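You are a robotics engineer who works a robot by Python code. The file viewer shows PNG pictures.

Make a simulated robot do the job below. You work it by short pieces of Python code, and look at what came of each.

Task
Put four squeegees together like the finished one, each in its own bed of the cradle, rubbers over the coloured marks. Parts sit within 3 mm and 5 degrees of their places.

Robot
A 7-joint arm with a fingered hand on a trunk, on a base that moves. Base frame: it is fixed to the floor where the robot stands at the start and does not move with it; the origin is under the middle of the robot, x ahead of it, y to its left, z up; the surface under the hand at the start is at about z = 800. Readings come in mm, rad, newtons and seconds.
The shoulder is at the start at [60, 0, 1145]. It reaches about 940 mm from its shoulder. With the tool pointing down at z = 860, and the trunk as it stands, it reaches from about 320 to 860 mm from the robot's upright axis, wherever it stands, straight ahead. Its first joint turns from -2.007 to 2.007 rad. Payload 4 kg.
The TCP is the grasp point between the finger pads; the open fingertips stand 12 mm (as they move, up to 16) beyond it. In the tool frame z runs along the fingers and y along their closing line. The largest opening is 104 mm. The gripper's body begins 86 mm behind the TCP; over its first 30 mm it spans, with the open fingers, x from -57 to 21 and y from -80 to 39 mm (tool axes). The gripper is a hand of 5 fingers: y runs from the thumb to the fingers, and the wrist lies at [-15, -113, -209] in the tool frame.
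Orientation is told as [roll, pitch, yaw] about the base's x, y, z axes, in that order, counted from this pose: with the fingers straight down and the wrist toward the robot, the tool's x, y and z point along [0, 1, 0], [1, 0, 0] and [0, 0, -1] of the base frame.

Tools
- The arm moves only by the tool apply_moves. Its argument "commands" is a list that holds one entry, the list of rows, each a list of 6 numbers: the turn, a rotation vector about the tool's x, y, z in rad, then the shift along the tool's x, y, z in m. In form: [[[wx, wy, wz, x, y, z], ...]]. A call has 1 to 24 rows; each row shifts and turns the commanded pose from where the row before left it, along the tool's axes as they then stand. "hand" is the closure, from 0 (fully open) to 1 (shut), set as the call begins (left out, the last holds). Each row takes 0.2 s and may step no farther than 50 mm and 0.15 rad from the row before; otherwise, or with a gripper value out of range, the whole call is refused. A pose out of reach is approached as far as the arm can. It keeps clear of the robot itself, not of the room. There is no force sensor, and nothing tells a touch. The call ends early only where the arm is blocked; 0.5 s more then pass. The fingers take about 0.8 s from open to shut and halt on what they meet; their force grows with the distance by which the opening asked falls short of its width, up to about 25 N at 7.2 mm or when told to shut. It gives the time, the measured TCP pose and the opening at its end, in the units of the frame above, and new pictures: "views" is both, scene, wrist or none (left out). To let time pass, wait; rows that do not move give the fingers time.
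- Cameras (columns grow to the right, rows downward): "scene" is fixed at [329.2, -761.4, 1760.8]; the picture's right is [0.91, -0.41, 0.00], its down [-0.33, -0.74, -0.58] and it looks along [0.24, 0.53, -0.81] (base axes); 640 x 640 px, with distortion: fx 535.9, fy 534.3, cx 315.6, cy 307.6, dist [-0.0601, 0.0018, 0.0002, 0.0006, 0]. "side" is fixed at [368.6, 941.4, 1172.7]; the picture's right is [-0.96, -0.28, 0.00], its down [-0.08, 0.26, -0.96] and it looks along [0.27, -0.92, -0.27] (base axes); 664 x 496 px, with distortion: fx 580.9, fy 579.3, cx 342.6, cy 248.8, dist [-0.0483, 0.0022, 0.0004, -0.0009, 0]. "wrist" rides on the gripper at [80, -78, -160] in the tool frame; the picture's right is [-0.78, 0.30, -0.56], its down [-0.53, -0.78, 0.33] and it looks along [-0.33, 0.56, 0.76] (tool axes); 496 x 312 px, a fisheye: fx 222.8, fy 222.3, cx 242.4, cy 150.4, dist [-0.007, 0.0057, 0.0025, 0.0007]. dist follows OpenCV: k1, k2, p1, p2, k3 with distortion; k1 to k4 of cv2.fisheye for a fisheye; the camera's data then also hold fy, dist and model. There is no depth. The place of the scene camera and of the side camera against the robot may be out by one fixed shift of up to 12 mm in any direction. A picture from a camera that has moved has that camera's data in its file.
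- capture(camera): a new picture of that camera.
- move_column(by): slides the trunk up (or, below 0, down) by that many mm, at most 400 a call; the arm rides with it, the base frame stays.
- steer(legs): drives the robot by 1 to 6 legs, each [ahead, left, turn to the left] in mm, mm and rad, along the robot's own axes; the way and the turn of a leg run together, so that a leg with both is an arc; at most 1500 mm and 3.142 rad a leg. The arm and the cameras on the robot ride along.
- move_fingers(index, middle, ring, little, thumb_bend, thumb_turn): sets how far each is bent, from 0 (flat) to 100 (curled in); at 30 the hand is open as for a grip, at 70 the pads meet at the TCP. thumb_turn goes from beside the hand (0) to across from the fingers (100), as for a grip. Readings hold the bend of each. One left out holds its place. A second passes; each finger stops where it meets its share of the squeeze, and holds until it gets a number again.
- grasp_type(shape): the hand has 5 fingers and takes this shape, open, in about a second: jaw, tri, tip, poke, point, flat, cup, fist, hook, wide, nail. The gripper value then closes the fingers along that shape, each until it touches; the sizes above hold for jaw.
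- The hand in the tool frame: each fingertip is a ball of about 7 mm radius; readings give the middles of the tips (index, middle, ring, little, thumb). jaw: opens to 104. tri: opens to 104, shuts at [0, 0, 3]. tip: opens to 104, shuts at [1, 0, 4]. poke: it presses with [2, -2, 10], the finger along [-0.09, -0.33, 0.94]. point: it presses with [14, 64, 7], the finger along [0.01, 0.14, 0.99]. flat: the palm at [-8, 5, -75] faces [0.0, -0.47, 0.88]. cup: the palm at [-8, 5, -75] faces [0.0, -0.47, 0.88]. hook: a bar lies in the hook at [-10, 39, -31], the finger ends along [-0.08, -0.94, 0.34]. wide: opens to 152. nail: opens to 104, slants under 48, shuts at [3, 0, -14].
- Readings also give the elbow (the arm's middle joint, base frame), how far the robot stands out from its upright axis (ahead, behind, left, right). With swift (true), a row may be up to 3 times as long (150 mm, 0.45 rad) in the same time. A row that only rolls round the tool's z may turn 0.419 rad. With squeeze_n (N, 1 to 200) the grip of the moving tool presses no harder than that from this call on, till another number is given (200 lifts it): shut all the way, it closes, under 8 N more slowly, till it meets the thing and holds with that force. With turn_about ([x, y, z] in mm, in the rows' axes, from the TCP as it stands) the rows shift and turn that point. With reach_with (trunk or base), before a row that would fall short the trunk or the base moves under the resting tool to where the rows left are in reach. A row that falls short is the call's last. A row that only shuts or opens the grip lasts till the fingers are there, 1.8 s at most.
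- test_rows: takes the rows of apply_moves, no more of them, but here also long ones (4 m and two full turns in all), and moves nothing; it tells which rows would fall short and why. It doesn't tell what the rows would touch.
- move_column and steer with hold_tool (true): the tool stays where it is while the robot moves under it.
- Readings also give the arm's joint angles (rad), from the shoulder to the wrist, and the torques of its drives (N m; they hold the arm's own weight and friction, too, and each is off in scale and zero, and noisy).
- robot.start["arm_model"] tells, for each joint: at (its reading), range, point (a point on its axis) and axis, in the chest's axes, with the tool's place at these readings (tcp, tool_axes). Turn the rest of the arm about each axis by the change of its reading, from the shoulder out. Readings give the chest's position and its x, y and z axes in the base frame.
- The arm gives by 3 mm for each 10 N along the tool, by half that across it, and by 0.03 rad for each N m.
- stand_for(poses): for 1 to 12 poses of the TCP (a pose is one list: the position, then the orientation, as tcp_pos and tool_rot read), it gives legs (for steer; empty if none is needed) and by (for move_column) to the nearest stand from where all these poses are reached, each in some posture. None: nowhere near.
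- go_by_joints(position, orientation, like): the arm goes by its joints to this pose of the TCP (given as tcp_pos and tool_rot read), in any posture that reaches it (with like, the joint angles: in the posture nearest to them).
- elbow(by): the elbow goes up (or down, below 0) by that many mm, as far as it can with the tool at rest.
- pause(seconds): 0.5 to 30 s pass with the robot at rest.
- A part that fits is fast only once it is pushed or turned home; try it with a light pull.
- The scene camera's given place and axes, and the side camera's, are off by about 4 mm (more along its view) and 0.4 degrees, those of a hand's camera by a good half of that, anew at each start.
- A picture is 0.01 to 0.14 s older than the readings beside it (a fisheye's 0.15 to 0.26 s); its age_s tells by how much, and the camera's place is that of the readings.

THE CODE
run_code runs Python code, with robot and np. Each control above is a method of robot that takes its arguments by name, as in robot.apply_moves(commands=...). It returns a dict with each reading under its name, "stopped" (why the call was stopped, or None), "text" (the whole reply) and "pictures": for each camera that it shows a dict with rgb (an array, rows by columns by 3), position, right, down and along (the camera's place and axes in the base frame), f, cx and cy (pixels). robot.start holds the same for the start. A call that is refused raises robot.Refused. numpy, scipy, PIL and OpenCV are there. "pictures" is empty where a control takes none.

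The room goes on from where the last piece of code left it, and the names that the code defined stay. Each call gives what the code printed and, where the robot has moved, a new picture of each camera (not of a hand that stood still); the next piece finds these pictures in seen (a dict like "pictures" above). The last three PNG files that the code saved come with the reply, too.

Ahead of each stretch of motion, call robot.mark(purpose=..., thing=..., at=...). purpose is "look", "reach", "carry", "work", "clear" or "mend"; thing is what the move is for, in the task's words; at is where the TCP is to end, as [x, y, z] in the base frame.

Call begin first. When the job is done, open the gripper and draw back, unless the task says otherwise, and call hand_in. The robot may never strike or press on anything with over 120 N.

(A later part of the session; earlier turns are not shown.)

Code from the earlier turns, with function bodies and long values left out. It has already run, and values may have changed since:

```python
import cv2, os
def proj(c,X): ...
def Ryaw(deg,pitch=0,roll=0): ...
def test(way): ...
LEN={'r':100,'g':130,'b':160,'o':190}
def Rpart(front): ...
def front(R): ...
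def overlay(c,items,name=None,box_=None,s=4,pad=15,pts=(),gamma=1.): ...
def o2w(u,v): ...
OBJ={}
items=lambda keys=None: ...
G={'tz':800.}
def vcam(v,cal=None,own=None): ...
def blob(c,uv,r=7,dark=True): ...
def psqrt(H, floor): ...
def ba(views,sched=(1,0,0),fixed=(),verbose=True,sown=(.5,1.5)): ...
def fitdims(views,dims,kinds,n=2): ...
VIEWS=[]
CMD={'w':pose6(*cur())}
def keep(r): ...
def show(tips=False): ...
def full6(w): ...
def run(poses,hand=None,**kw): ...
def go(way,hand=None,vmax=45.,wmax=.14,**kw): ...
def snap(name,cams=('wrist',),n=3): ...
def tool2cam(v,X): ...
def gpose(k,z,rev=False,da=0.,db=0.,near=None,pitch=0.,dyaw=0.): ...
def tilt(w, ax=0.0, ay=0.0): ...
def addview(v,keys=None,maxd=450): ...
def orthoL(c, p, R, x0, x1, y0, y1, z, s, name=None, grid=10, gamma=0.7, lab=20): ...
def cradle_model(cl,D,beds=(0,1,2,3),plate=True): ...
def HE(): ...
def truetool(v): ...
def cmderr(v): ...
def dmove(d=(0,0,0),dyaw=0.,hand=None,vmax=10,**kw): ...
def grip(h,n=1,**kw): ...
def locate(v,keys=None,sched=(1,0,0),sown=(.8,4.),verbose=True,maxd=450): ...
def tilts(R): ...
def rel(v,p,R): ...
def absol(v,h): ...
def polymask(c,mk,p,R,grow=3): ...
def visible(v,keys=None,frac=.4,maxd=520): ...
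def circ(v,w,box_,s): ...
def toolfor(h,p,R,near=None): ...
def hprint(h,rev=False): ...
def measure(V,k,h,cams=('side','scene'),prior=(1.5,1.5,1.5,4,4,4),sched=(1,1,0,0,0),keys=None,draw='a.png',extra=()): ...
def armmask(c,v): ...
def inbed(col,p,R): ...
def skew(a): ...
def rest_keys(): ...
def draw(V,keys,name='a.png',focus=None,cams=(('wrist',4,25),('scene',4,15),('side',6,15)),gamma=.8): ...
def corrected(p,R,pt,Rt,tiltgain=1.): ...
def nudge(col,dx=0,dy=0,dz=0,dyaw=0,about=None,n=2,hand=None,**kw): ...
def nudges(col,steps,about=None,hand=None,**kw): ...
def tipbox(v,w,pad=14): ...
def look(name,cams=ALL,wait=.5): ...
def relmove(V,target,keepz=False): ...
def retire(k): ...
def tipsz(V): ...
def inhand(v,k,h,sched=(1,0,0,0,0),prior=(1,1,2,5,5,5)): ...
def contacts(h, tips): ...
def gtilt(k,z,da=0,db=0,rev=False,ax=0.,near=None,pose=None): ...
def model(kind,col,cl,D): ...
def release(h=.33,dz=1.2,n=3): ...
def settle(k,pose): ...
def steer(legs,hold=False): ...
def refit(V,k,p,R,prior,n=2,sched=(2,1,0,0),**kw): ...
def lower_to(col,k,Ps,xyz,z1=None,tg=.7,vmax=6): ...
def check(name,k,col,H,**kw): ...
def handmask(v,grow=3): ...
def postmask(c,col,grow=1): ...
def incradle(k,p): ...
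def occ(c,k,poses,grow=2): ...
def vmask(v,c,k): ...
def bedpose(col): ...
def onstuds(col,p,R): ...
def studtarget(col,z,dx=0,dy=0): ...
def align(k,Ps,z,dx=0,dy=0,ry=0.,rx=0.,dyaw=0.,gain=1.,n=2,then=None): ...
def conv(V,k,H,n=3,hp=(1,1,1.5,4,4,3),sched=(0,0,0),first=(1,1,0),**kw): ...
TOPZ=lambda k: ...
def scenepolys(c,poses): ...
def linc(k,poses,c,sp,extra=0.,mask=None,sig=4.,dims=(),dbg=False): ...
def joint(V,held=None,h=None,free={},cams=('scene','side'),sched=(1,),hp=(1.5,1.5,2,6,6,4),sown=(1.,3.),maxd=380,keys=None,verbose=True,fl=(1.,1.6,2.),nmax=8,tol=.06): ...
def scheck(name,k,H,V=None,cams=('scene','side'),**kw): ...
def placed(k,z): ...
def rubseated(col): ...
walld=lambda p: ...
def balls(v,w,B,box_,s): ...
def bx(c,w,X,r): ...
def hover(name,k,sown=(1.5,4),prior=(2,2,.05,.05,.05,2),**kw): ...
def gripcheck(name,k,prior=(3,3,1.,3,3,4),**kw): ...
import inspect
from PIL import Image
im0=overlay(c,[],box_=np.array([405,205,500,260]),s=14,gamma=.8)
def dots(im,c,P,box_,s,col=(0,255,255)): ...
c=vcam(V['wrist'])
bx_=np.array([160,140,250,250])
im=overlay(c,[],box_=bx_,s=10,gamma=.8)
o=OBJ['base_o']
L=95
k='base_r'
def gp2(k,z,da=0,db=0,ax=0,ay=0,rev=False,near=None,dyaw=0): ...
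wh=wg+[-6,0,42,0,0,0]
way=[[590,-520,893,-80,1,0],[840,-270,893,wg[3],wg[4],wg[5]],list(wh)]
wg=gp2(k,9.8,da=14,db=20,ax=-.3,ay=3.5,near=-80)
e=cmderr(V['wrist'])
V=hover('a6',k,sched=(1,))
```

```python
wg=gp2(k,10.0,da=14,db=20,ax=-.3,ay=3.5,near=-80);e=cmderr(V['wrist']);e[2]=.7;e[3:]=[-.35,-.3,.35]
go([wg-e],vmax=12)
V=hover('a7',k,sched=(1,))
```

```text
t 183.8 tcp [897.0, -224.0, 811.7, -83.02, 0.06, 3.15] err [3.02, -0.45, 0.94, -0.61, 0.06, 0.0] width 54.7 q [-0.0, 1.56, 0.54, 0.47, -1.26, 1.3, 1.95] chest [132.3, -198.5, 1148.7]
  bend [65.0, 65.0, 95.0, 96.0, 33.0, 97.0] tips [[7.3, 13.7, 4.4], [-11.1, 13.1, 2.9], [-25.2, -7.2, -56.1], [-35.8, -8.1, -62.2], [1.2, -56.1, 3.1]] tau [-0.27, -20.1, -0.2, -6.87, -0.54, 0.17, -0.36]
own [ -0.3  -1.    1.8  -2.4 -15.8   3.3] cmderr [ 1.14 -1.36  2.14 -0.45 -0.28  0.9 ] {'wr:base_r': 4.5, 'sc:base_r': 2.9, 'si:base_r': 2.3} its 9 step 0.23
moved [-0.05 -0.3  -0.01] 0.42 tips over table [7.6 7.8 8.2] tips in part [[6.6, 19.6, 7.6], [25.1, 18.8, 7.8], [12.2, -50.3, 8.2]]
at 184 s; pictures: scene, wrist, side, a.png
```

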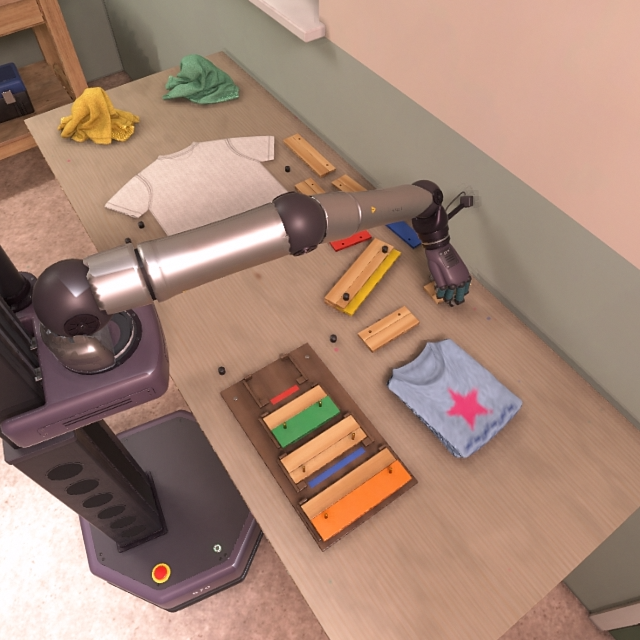

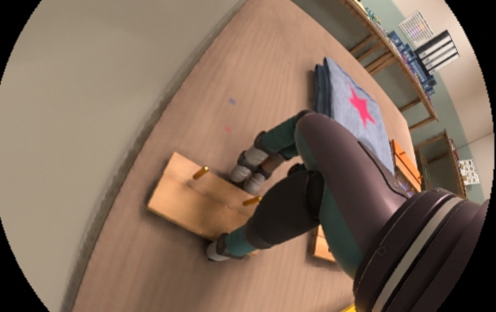

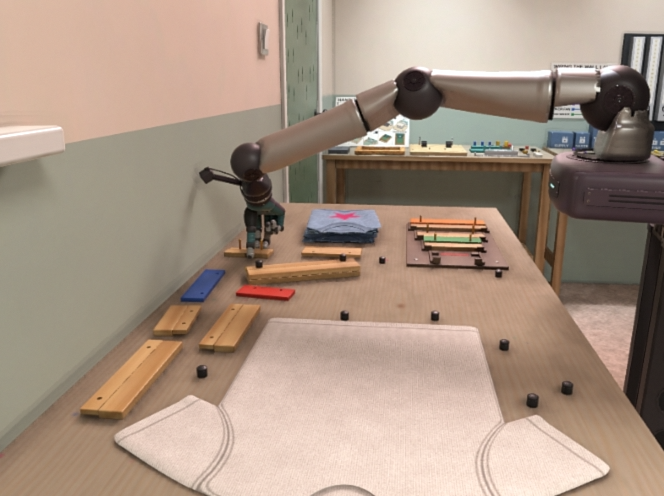

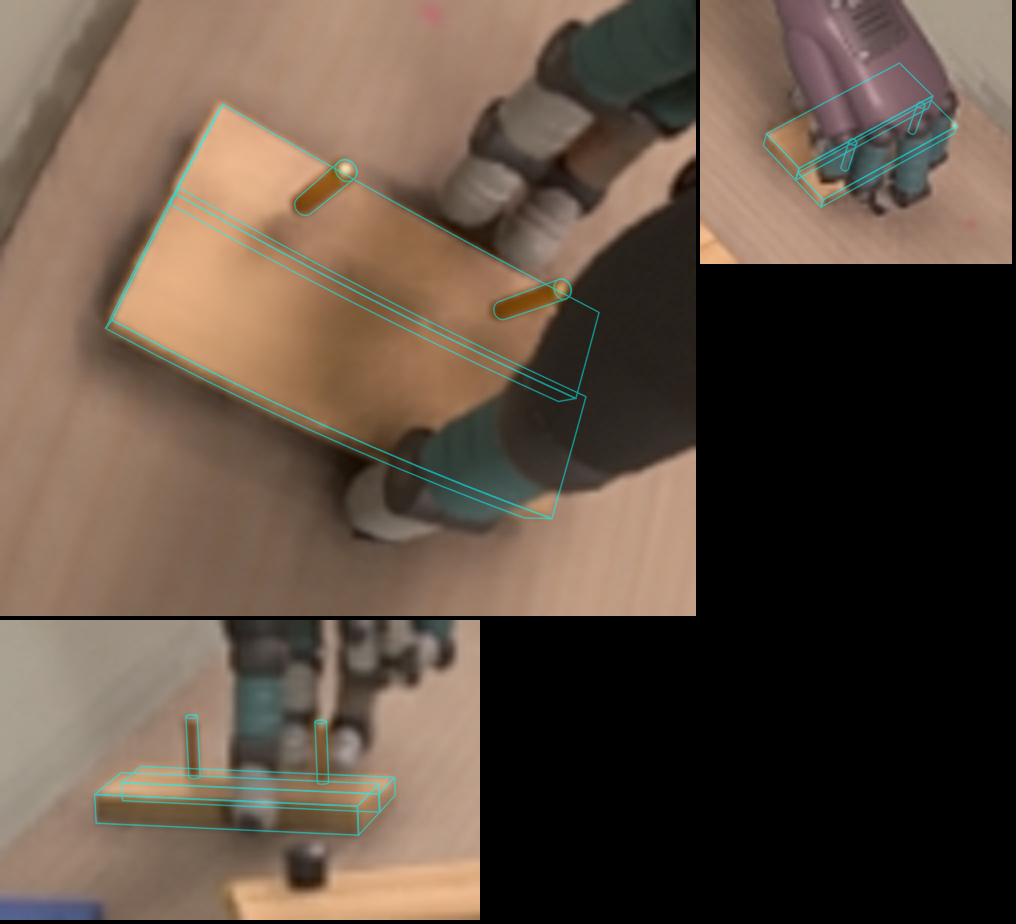

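```python
keep(robot.move_fingers(thumb_bend=55));show(True)
V,Ps,H=gripcheck('brg',k)
```

```text
t 185.0 tcp [896.4, -225.6, 811.8, -83.02, -0.06, 3.15] err [2.42, -2.05, 1.04, -0.61, -0.06, 0.0] width 47.4 q [-0.0, 1.56, 0.54, 0.47, -1.26, 1.3, 1.95] chest [132.6, -197.6, 1148.5]
  bend [63.0, 64.0, 95.0, 96.0, 35.0, 97.0] tips [[5.3, 14.2, 4.2], [-10.3, 15.0, 3.6], [-25.2, -7.2, -56.1], [-35.8, -8.1, -62.2], [4.7, -46.6, 3.8]] tau [0.07, -19.92, -0.49, -6.45, -0.51, -0.17, -0.3]
t 185.5 tcp [896.4, -225.7, 811.7, -83.02, -0.06, 3.15] err [2.42, -2.15, 0.94, -0.61, -0.06, 0.0] width 47.4 q [-0.0, 1.56, 0.54, 0.47, -1.26, 1.3, 1.95] chest [132.6, -197.6, 1148.5]
  bend [63.0, 64.0, 95.0, 96.0, 35.0, 97.0] tips [[5.3, 14.2, 4.2], [-10.3, 15.0, 3.6], [-25.2, -7.2, -56.1], [-35.8, -8.1, -62.2], [4.7, -46.6, 3.8]] tau [0.02, -20.25, -0.35, -6.36, -0.49, -0.1, -0.33]
own [-1.1  0.9  0.8 -0.  -1.7 -0.5] cmderr [ 0.83 -0.78  3.73 -0.68 -0.15  0.05] {'wr:base_r': 0.7, 'sc:base_r': 2.9, 'si:base_r': 1.3} its 10 step 0.69
(array([13.9 , -1.93, 14.28]), array([ 1.24, -3.35,  1.42])) moved [ 0.8 -3.4 -0.5] [ 0.17 -1.13] contacts [[8.8, 16.1, 9.9], [24.4, 17.3, 9.6], [10.9, -44.6, 8.9]] little [54.2 -6.5 73.3]
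at 186 s; pictures: scene, wrist, side, a.png
```

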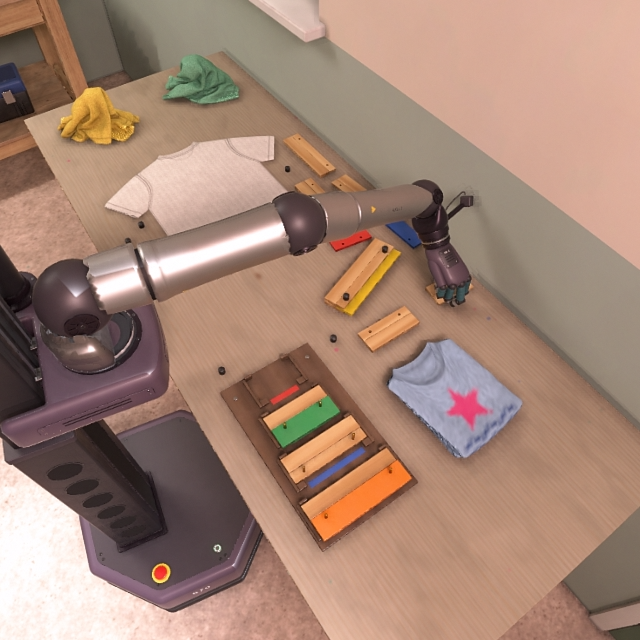

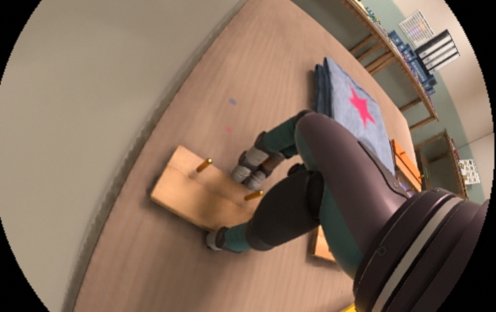

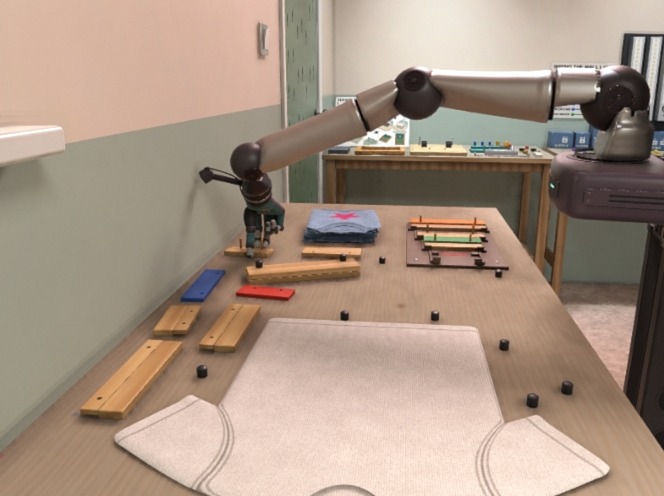

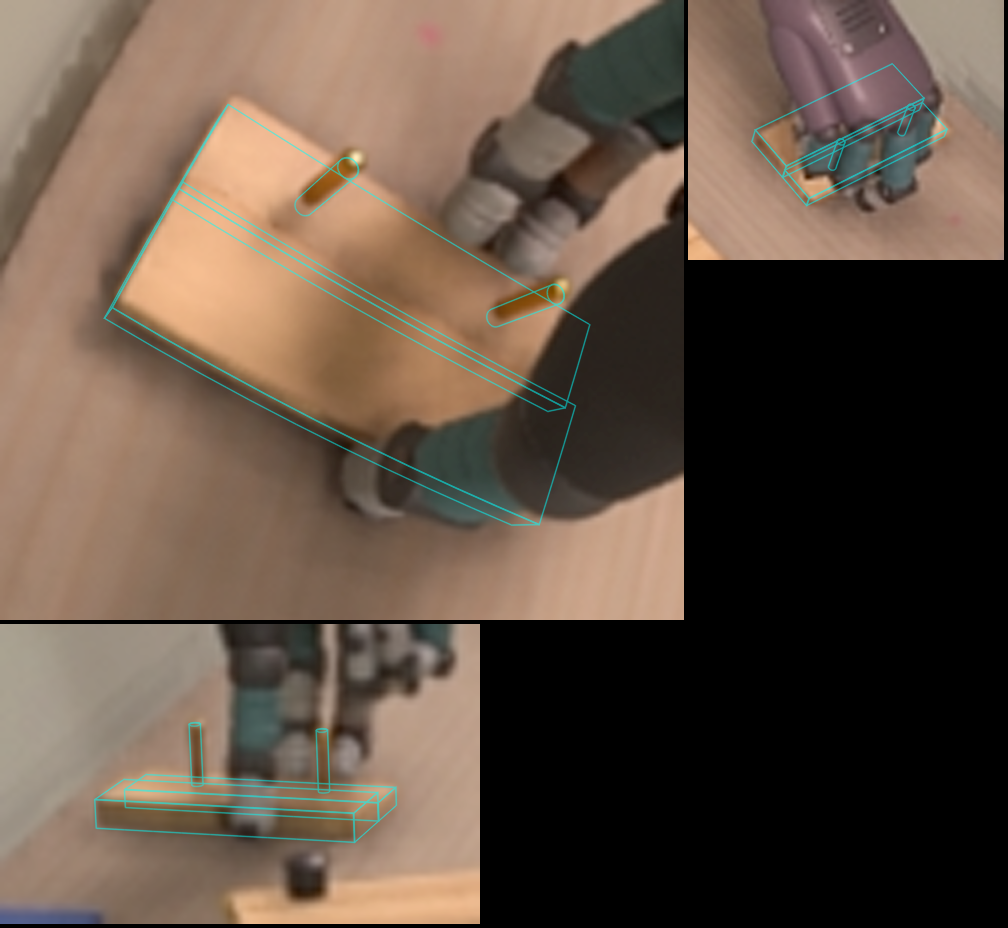

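```python
Ps=joint(V,k,H,sched=(2,1,1,0),hp=(3,3,3,6,6,6),nmax=10);H=rel(V['wrist'],*Ps[k]);print(hprint(H),tilts(Ps[k][1]),Ps[k][0],contacts(H,V['wrist']['tips']));draw(V,[k])
```

```text
own [-0.1  0.5 -0.2  0.1 -3.5  0.4] cmderr [ 1.82 -1.13  2.73 -0.62 -0.15  0.15] {'wr:base_r': 1.0, 'sc:base_r': 2.3, 'si:base_r': 2.2} its 13 step 0.25
(array([13.3 ,  0.42, 13.77]), array([ 0.78, -4.02,  1.63])) [ 0.73 -0.66] [ 909.82270359 -223.42828575  800.51170808] [[8.3, 13.9, 9.2], [23.8, 15.1, 8.7], [10.6, -46.9, 8.7]]
at 186 s; pictures: a.png
```

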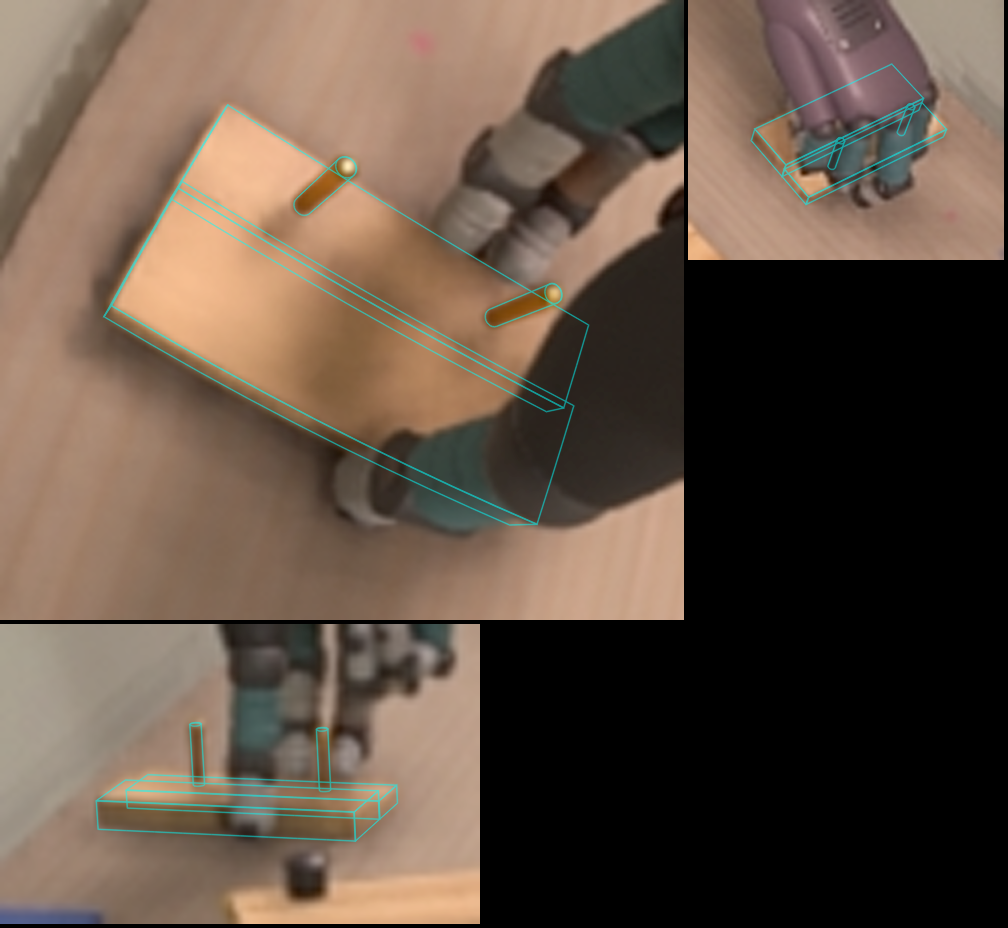

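```python
ims=[]
for nm in ('a7wr','brgwr','gg2wr','glwr'):
    v=[u for u in VIEWS if u['name']==nm][-1]
    ims.append(overlay(vcam(v),[],box_=np.array([205,150,285,215]),s=8,gamma=.7))
Image.fromarray(np.vstack([np.hstack(ims[:2]),np.hstack(ims[2:])])).save('b.png')
```

```text
at 186 s; pictures: b.png
```

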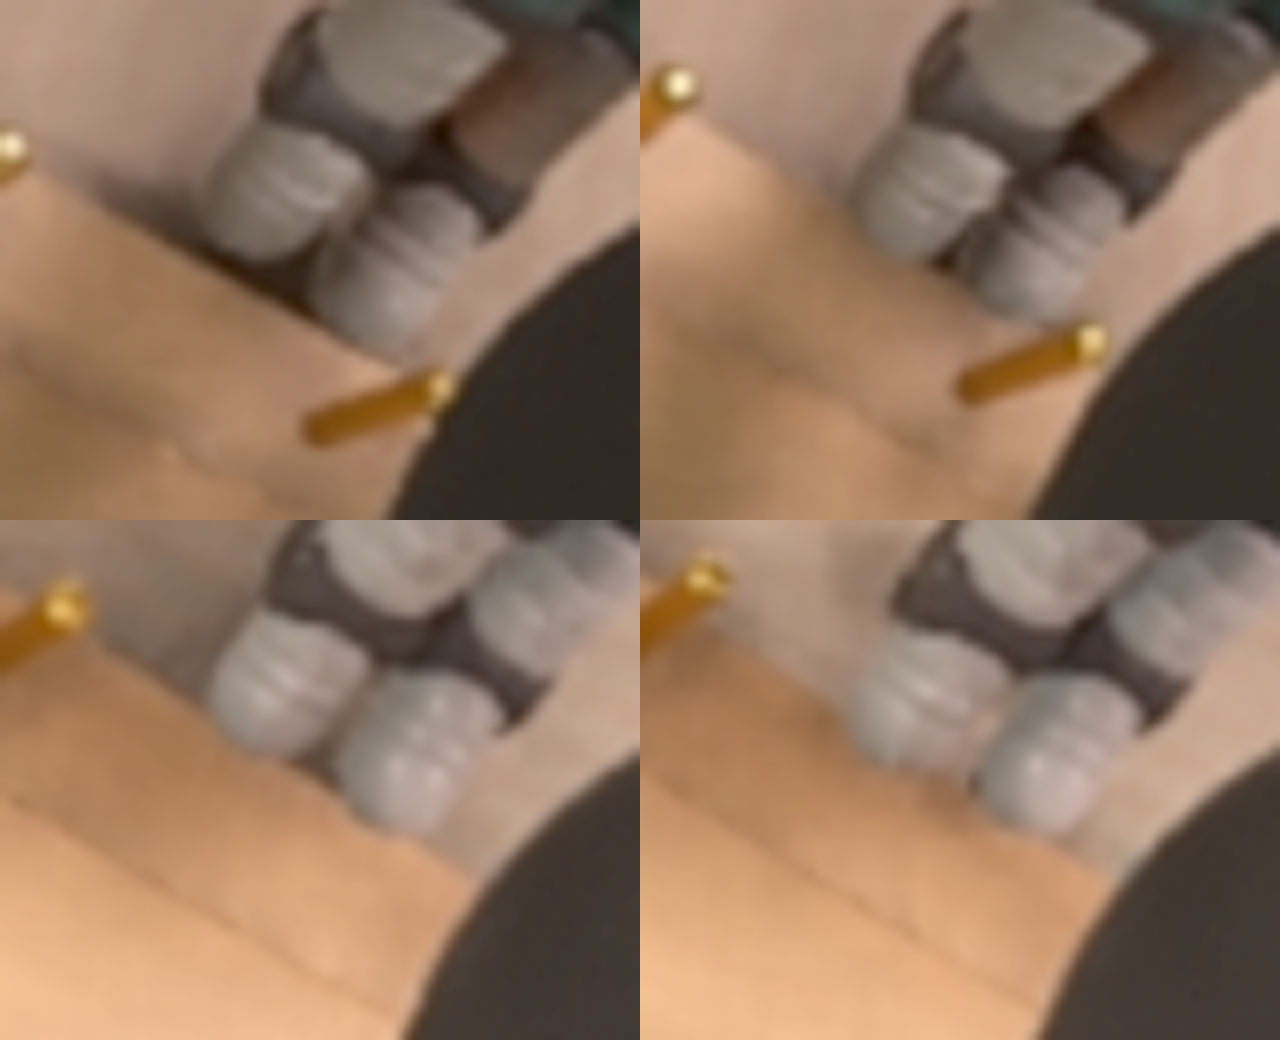

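```python
retire(k)
robot.mark(purpose='carry',thing='red squeegee base',at=[float(x) for x in toolfor(H,*bedpose('r'))[:3]])
w=np.array(CMD['w']);run([(w[:3]+[-dx,0,dz],Ryaw(*w[3:])) for dz,dx in ((5,0),(12,1),(20,4),(27,9))])
V=look('brl');show(True)
Ps=joint(V,k,H,sched=(3,2,1,0),hp=(1.5,2,3,8,8,3),nmax=10);H=rel(V['wrist'],*Ps[k]);print(hprint(H),tilts(Ps[k][1]),Ps[k][0],contacts(H,V['wrist']['tips']));draw(V,[k])
```

```text
t 187.3 tcp [887.2, -224.2, 837.2, -83.02, 0.11, 3.15] err [2.22, -0.65, -0.56, -0.61, 0.11, 0.0] width 39.1 q [0.04, 1.46, 0.57, 0.62, -1.3, 1.31, 2.0] chest [132.5, -199.1, 1148.7]
  bend [65.0, 61.0, 95.0, 96.0, 35.0, 98.0] tips [[6.1, 12.5, 4.0], [-10.6, 18.1, 5.9], [-25.2, -7.2, -56.1], [-35.8, -8.1, -62.2], [3.7, -41.1, 4.8]] tau [-0.93, -23.29, 0.63, -8.29, -0.91, 0.15, -0.34]
own [-0.1 -0.  -0.1  2.5 -3.3  0.9] cmderr [-0.23 -2.22 -1.06 -0.59  0.19  0.14] {'wr:top_g': 1.8, 'wr:base_r': 2.3, 'sc:base_r': 2.7, 'si:base_r': 2.9} its 13 step 1.43
(array([10.95,  2.22, 19.07]), array([  5.44, -15.44,   1.23])) [12.09 -5.49] [ 896.9456933  -226.44683381  818.28679927] [[8.6, 9.0, 14.2], [24.1, 15.3, 8.5], [11.2, -44.2, 7.6]]
at 187 s; pictures: scene, wrist, side, a.png
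```

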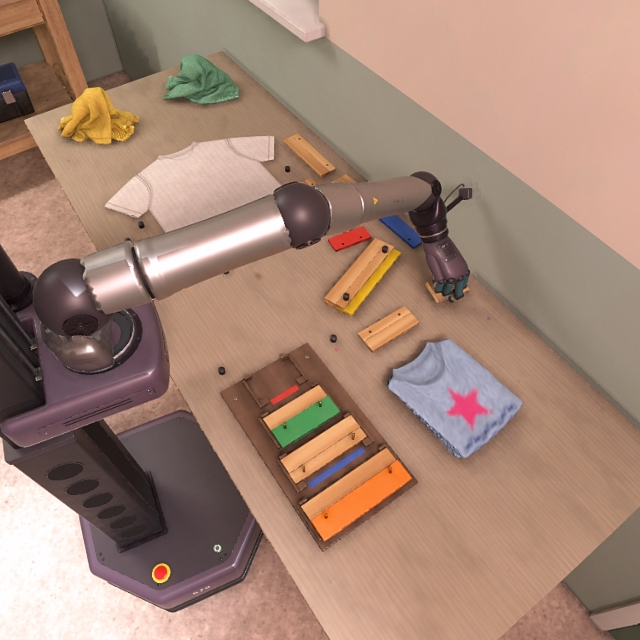

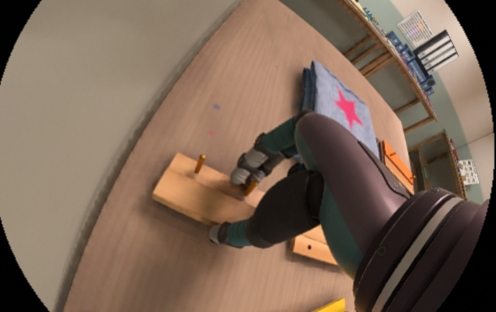

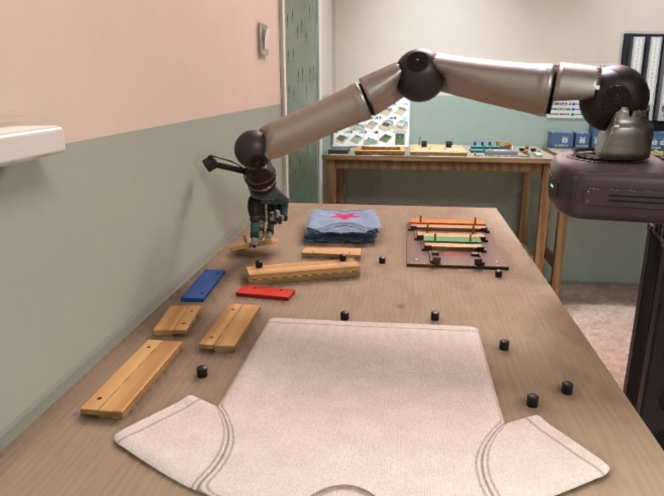

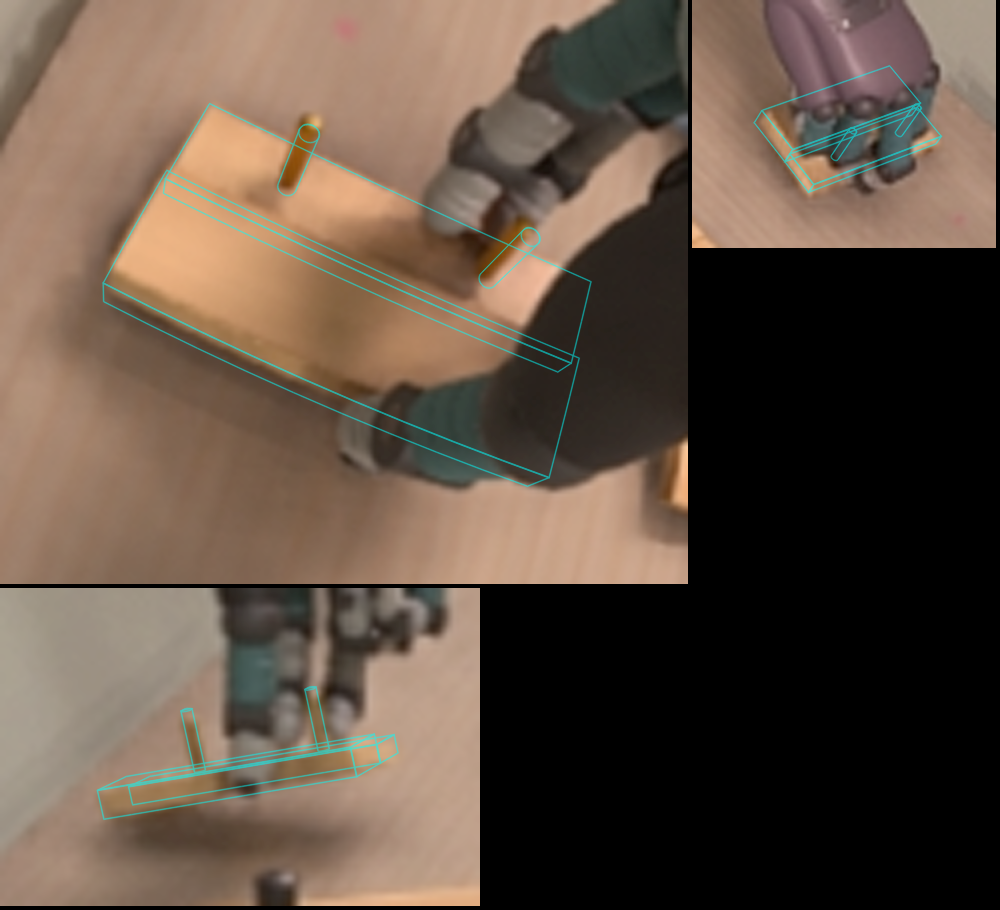

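```python
robot.mark(purpose='mend',thing='red squeegee base',at=[862,-227,823])
w=np.array(CMD['w']);run([(w[:3]+[-dx,-dx*.13,dz],Ryaw(*w[3:])) for dz,dx in ((0,8),(-1,18),(-4,24),(-9,25),(-14,25))])
keep(robot.move_fingers(index=55,middle=55,thumb_bend=30))
V=look('brd');show(True)
o=OBJ[k];o.update(held=False,dz=0);o['p']=np.r_[Ps[k][0][:2]+[-25,-3],G['tz']];o['R']=Rpart(front(Ps[k][1]))
Ps=joint(V,free={k:[5,5,.05,.05,.05,6]},sched=(3,2,1,0),sown=(1.5,4),nmax=10);print(Ps[k][0],front(Ps[k][1]),tipsz(V),contacts(rel(V['wrist'],*Ps[k]),V['wrist']['tips']));settle(k,Ps[k]);draw(V,[k])
```

```text
t 190.9 tcp [860.5, -227.6, 822.6, -83.02, 0.11, 3.15] err [0.52, -0.8, -1.16, -0.61, 0.11, 0.0] width 70.5 q [0.08, 1.4, 0.55, 0.81, -1.3, 1.26, 2.12] chest [132.4, -199.2, 1148.7]
  bend [55.0, 55.0, 95.0, 96.0, 35.0, 99.0] tips [[5.8, 26.8, 4.5], [-10.7, 27.0, 3.2], [-25.2, -7.2, -56.1], [-35.8, -8.1, -62.2], [-0.7, -58.4, 1.1]] tau [-0.93, -22.71, 1.01, -7.53, -0.84, 0.24, -0.32]
own [  1.2  -1.6  -2.    0.3 -11.4   6.4] cmderr [ 3.38 -3.94 -2.45 -0.19  0.03  0.65] {'wr:base_r': 1.7, 'sc:base_r': 3.6, 'si:base_r': 2.9} its 13 step 0.38
[ 872.73244676 -234.61511849  801.45820615] -89.55646311649328 [15.7 15.9 18.7] [[0.1, 21.9, 15.7], [16.5, 24.1, 15.9], [17.0, -61.8, 18.7]]
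at 191 s; pictures: scene, wrist, side, a.png
```

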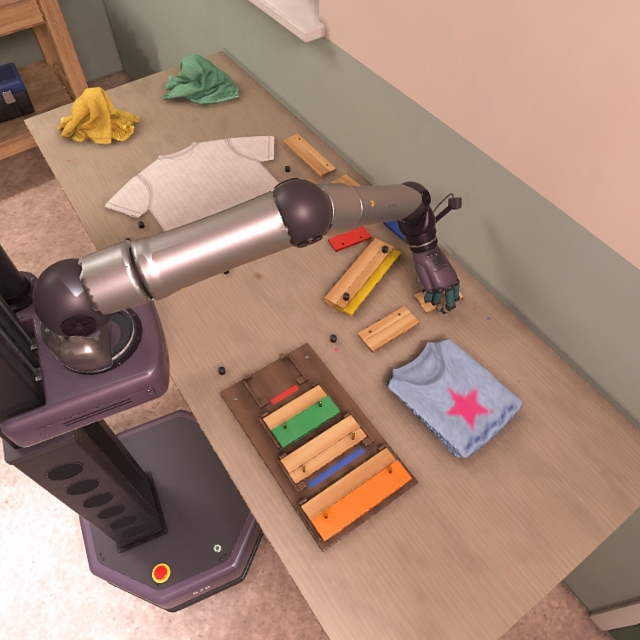

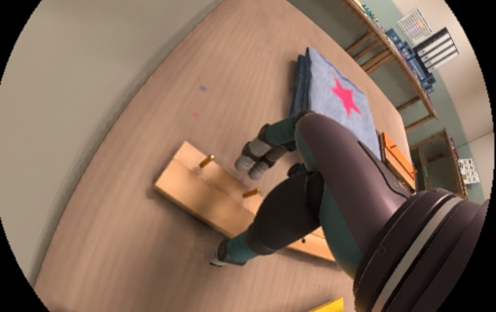

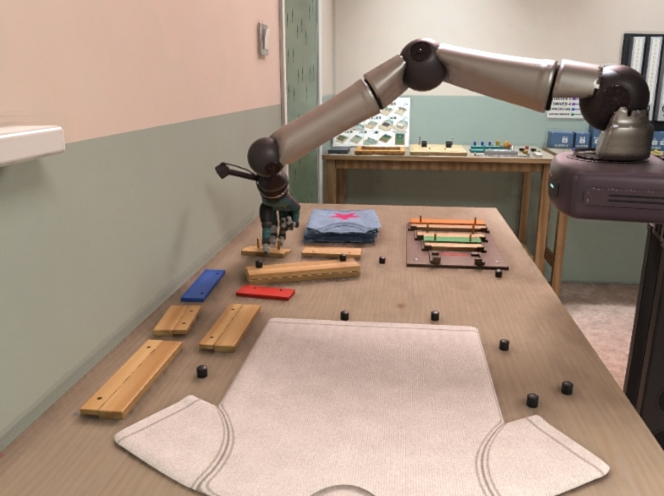

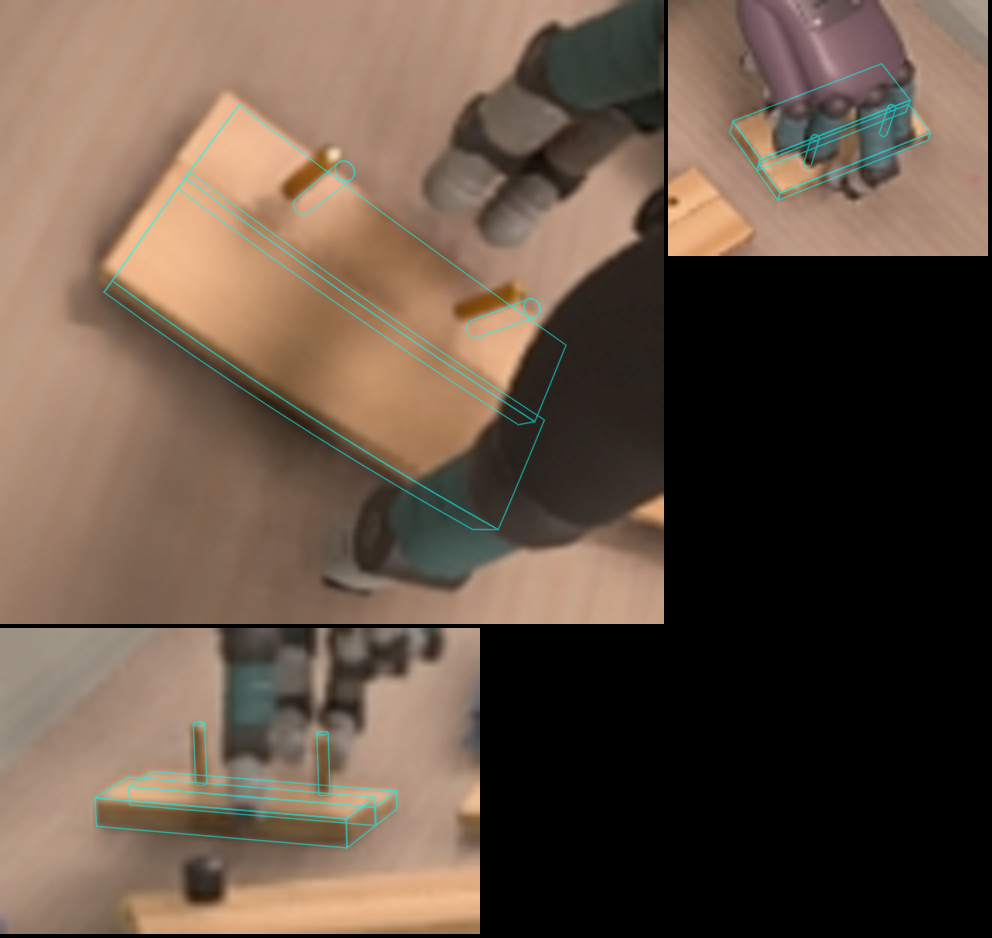

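```python
V['wrist']['own']=np.zeros(6)
o=OBJ[k];o['p']=o['p']+[1,-1.,0]
Ps=joint(V,free={k:[5,5,.05,.05,.05,6]},sched=(4,3,2,1,0),cams=(),keys=[k],sown=(.3,1),nmax=12);print(Ps[k][0],front(Ps[k][1]));settle(k,Ps[k])
Ps=joint(V,free={k:[2,2,.05,.05,.05,2]},sched=(1,0),sown=(1.,3),nmax=10);print(Ps[k][0],front(Ps[k][1]),tipsz(V),contacts(rel(V['wrist'],*Ps[k]),V['wrist']['tips']));settle(k,Ps[k]);draw(V,[k])
```

```text
own [-0.   0.   0.1 -0.2 -0.4 -0. ] cmderr [ 2.22 -2.34 -0.33 -0.56  0.08  0.02] {'wr:base_r': 1.3} its 7 step 0.03
[ 875.29076352 -235.78988502  801.4604753 ] -88.8832711254953
own [-1.9  0.7  0.4 -1.8 -1.8  1.9] cmderr [ 0.32 -1.6  -0.11 -0.45 -0.02  0.08] {'wr:base_r': 0.9, 'sc:base_r': 3.3, 'si:base_r': 1.4} its 11 step 0.35
[ 873.29155627 -235.03022019  801.45677423] -88.8174373971019 [18.  18.4 21. ] [[4.1, 19.1, 18.0], [20.5, 21.0, 18.4], [19.5, -64.9, 21.0]]
at 191 s; pictures: a.png
```

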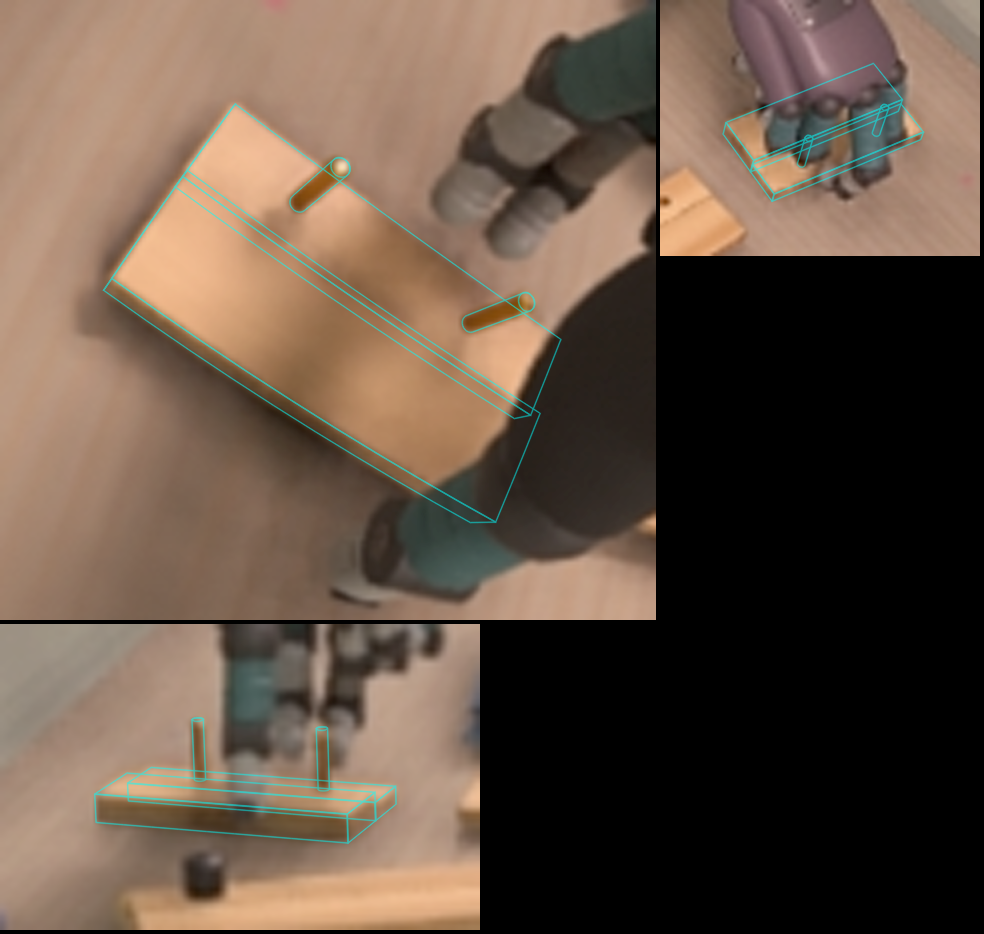

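```python
wg=gp2(k,10.0,da=-2.5,db=21,ax=1.,ay=0,near=-80);e=np.array([.8,-1.3,.3,-.45,0,.1]);print(wg.round(1))
robot.mark(purpose='mend',thing='red squeegee base',at=[float(x) for x in wg[:3]])
go([wg-e+[0,0,6,0,0,0]],vmax=12,wmax=.06)
keep(robot.move_fingers(index=66,middle=66,thumb_bend=33))
go([wg-e],vmax=4)
V=hover('a8',k,sched=(1,0))
```

```text
[ 875.9 -241.1  811.5  -88.8    1.    -0. ]
t 195.1 tcp [877.2, -239.8, 812.3, -88.58, 0.74, 0.11] err [2.08, -0.02, 1.14, -0.21, -0.26, 0.21] width 52.3 q [0.02, 1.56, 0.56, 0.46, -1.24, 1.38, 1.96] chest [132.7, -200.5, 1148.1]
  bend [67.0, 66.0, 95.0, 96.0, 35.0, 99.0] tips [[5.7, 11.1, 4.0], [-10.6, 12.7, 3.4], [-25.2, -7.2, -56.1], [-35.8, -8.1, -62.2], [-0.8, -55.1, 2.0]] tau [-1.94, -20.55, 0.39, -6.63, -0.23, -0.02, -0.45]
own [-0.9  1.3  1.2  4.8 -2.9  4.1] cmderr [ 1.82 -0.8   2.41 -0.06  0.07  0.37] {'wr:top_g': 1.3, 'wr:base_r': 2.5, 'sc:base_r': 2.9, 'si:base_r': 1.9} its 8 step 0.06
moved [-0.66 -0.19 -0.01] 0.28 tips over table [ 7.9  8.4 11.1] tips in part [[-9.9, 16.5, 7.9], [6.4, 18.1, 8.4], [-3.3, -49.7, 11.1]]
at 195 s; pictures: scene, wrist, side, a.png
```

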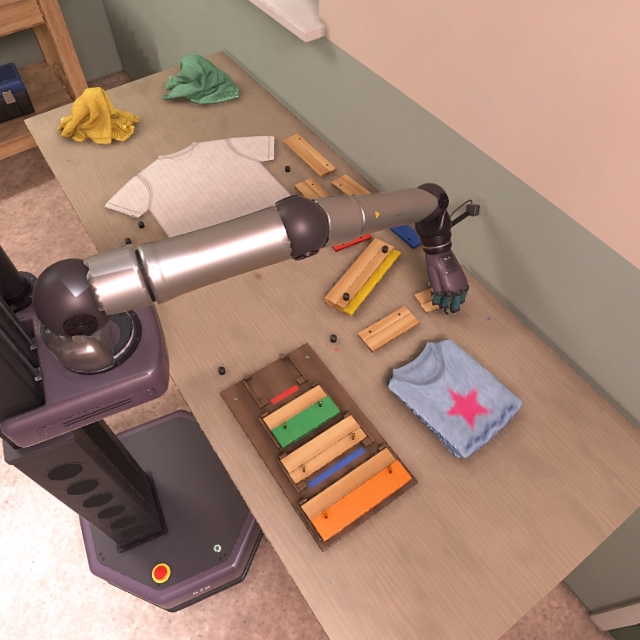

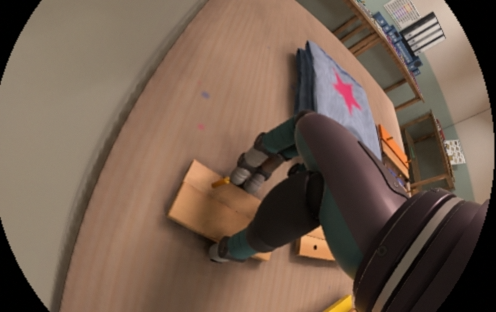

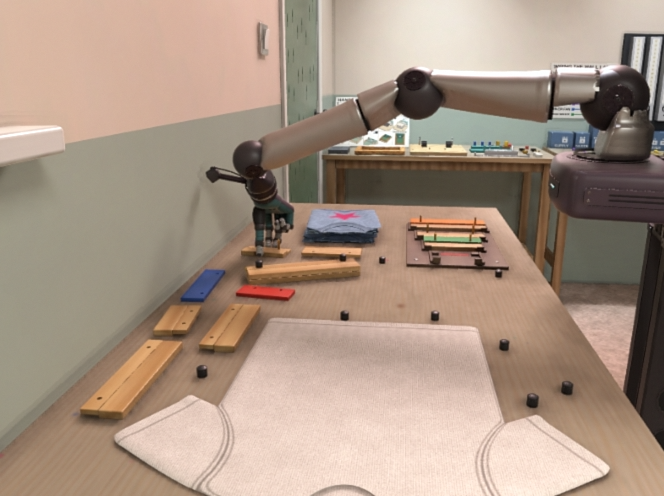

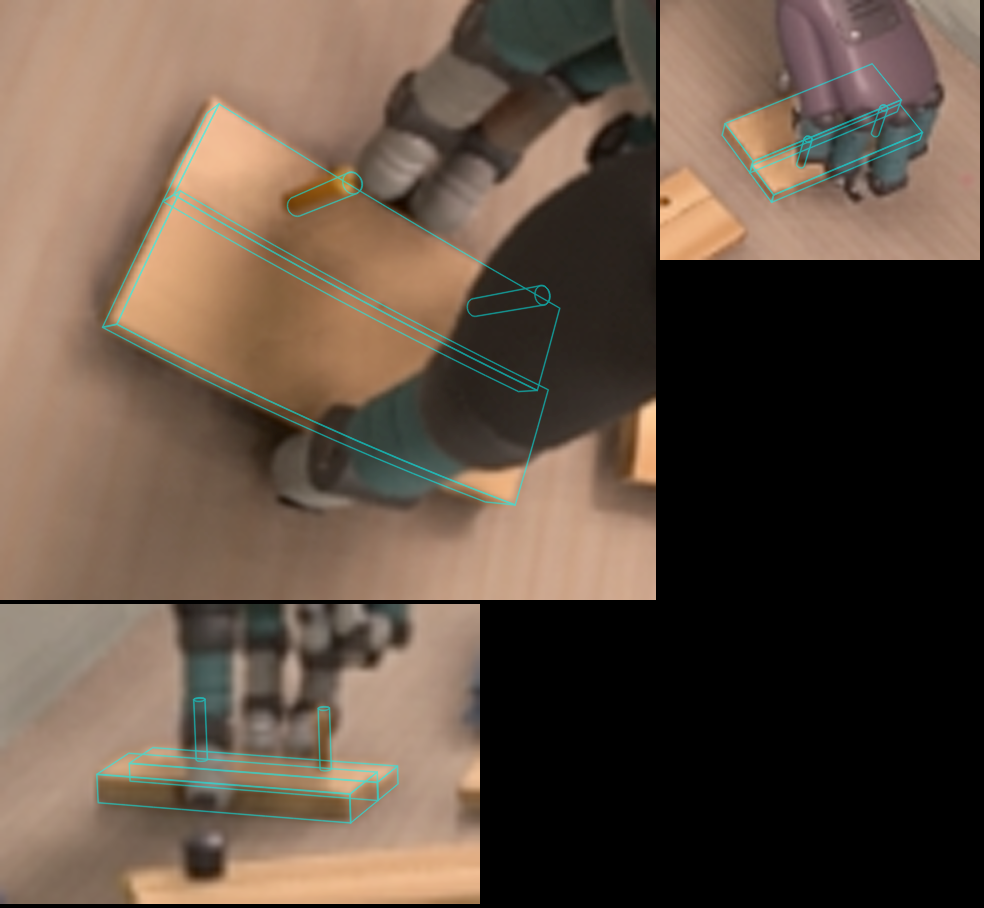

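```python
keep(robot.move_fingers(thumb_bend=55));show(True)
V=look('brg2');show(True)
H=(np.array([-2.,-2.5,12.]),np.diag([-1,1,-1.]))
Ps=joint(V,k,H,sched=(3,2,1,1,0),hp=(3,3,3,4,4,6),nmax=12);H=rel(V['wrist'],*Ps[k]);print(hprint(H),tilts(Ps[k][1]),Ps[k][0],contacts(H,V['wrist']['tips']));draw(V,[k])
```

```text
t 196.3 tcp [876.8, -238.3, 814.1, -88.46, 0.86, 0.11] err [1.68, 1.48, 2.94, -0.1, -0.14, 0.21] width 47.8 q [0.02, 1.56, 0.56, 0.46, -1.24, 1.39, 1.96] chest [132.5, -199.9, 1148.2]
  bend [61.0, 62.0, 95.0, 96.0, 42.0, 99.0] tips [[8.6, 18.0, 3.6], [-11.3, 15.9, 5.2], [-25.2, -7.2, -56.1], [-35.8, -8.1, -62.2], [1.3, -45.0, 4.8]] tau [0.51, -18.89, -0.56, -6.64, -0.54, 0.32, -0.41]
t 196.8 tcp [876.8, -238.5, 813.9, -88.46, 0.86, 0.0] err [1.68, 1.28, 2.74, -0.1, -0.14, 0.1] width 48.4 q [0.02, 1.56, 0.56, 0.46, -1.24, 1.39, 1.96] chest [132.6, -200.0, 1148.2]
  bend [60.0, 62.0, 95.0, 96.0, 42.0, 99.0] tips [[8.0, 19.1, 5.2], [-12.1, 16.3, 4.8], [-25.2, -7.2, -56.1], [-35.8, -8.1, -62.2], [0.9, -44.1, 3.4]] tau [0.87, -19.44, -0.79, -6.2, -0.57, 0.39, -0.36]
own [-0.7  0.5  0.7 -0.3  0.9  0.4] cmderr [ 1.3   0.88  3.52 -0.11 -0.12  0.05] {'wr:base_r': 0.8, 'sc:base_r': 1.9, 'si:base_r': 1.8} its 16 step 0.08
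(array([-2.77,  1.86, 13.63]), array([0.31, 0.74, 2.48])) [-0.64 -1.2 ] [ 873.67643691 -240.63491097  801.02623911] [[-11.6, 16.7, 8.4], [8.6, 14.8, 9.0], [-1.8, -46.1, 9.9]]
at 197 s; pictures: scene, wrist, side, a.png
```

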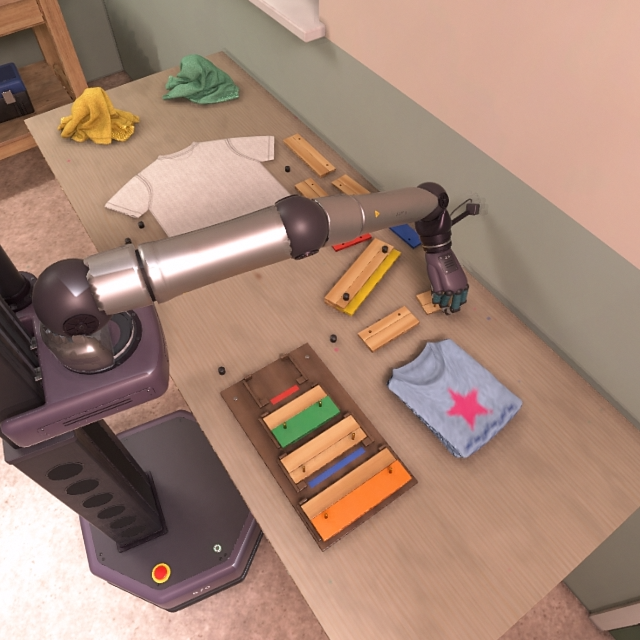

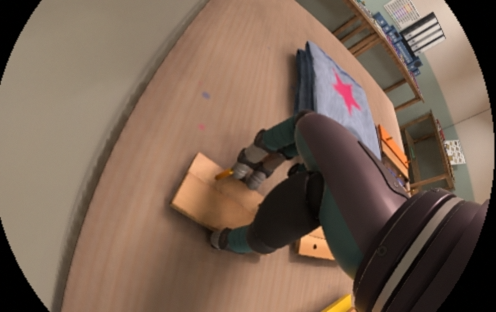

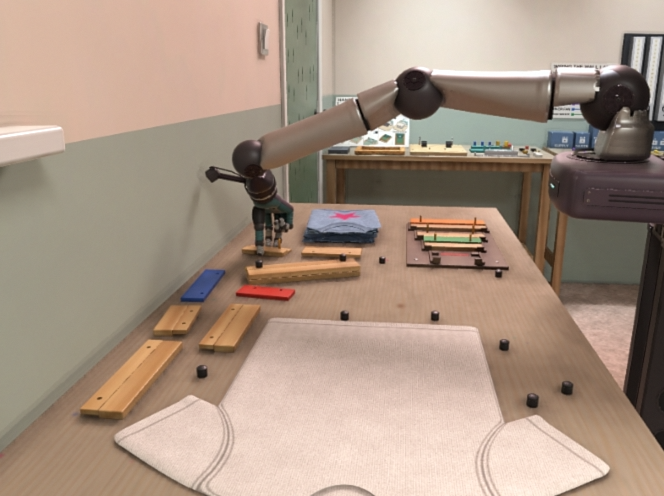

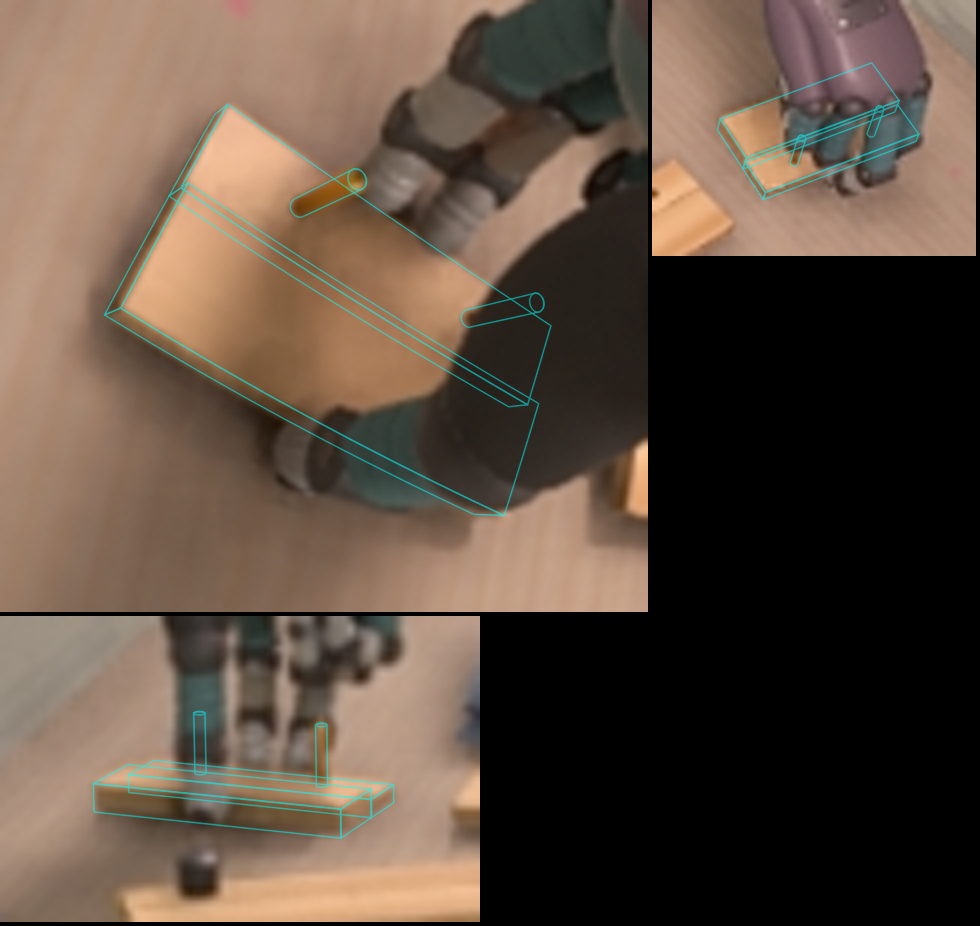

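```python
OBJ[k]['p'],OBJ[k]['R']=np.r_[Ps[k][0][:2],G['tz']],Rpart(front(Ps[k][1]));retire(k)
robot.mark(purpose='carry',thing='red squeegee base',at=[float(x) for x in toolfor(H,*bedpose('r'))[:3]])
w=np.array(CMD['w']);run([(w[:3]+[-dx,0,dz],Ryaw(*w[3:])) for dz,dx in ((5,0),(12,0),(20,1),(28,3))])
V=look('brl2');show(True)
Ps=joint(V,k,H,sched=(3,2,1,1,0),hp=(1.5,2,3,8,8,3),nmax=12);H=rel(V['wrist'],*Ps[k]);print(hprint(H),tilts(Ps[k][1]),Ps[k][0],contacts(H,V['wrist']['tips']));draw(V,[k])
```

```text
t 198.6 tcp [874.3, -239.6, 837.6, -88.58, 1.03, -0.23] err [2.18, 0.18, -1.56, -0.21, 0.03, -0.13] width 38.7 q [0.04, 1.48, 0.56, 0.56, -1.22, 1.4, 1.98] chest [133.4, -198.3, 1148.0]
  bend [61.0, 56.0, 95.0, 96.0, 53.0, 100.0] tips [[8.3, 19.9, 4.0], [-12.3, 22.1, 7.2], [-25.2, -7.2, -56.1], [-35.8, -8.1, -62.2], [-0.5, -35.0, 3.9]] tau [-1.16, -23.65, 0.29, -8.23, -0.92, 0.21, -0.33]
own [ 0.1 -1.5  0.4  2.2 -2.2 -2.3] cmderr [ 0.31 -1.99 -1.   -0.28  0.17  0.12] {'wr:top_g': 1.1, 'wr:base_r': 1.6, 'sc:base_r': 3.0, 'si:base_r': 5.2} its 16 step 0.23
(array([-3.4 ,  9.23, 15.64]), array([2.69, 2.82, 2.07])) [-2.75 -3.91] [ 869.24614857 -250.76347577  822.34788625] [[-12.6, 9.7, 11.5], [8.0, 12.8, 9.5], [-1.8, -44.8, 9.5]]
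at 199 s; pictures: scene, wrist, side, a.png
```

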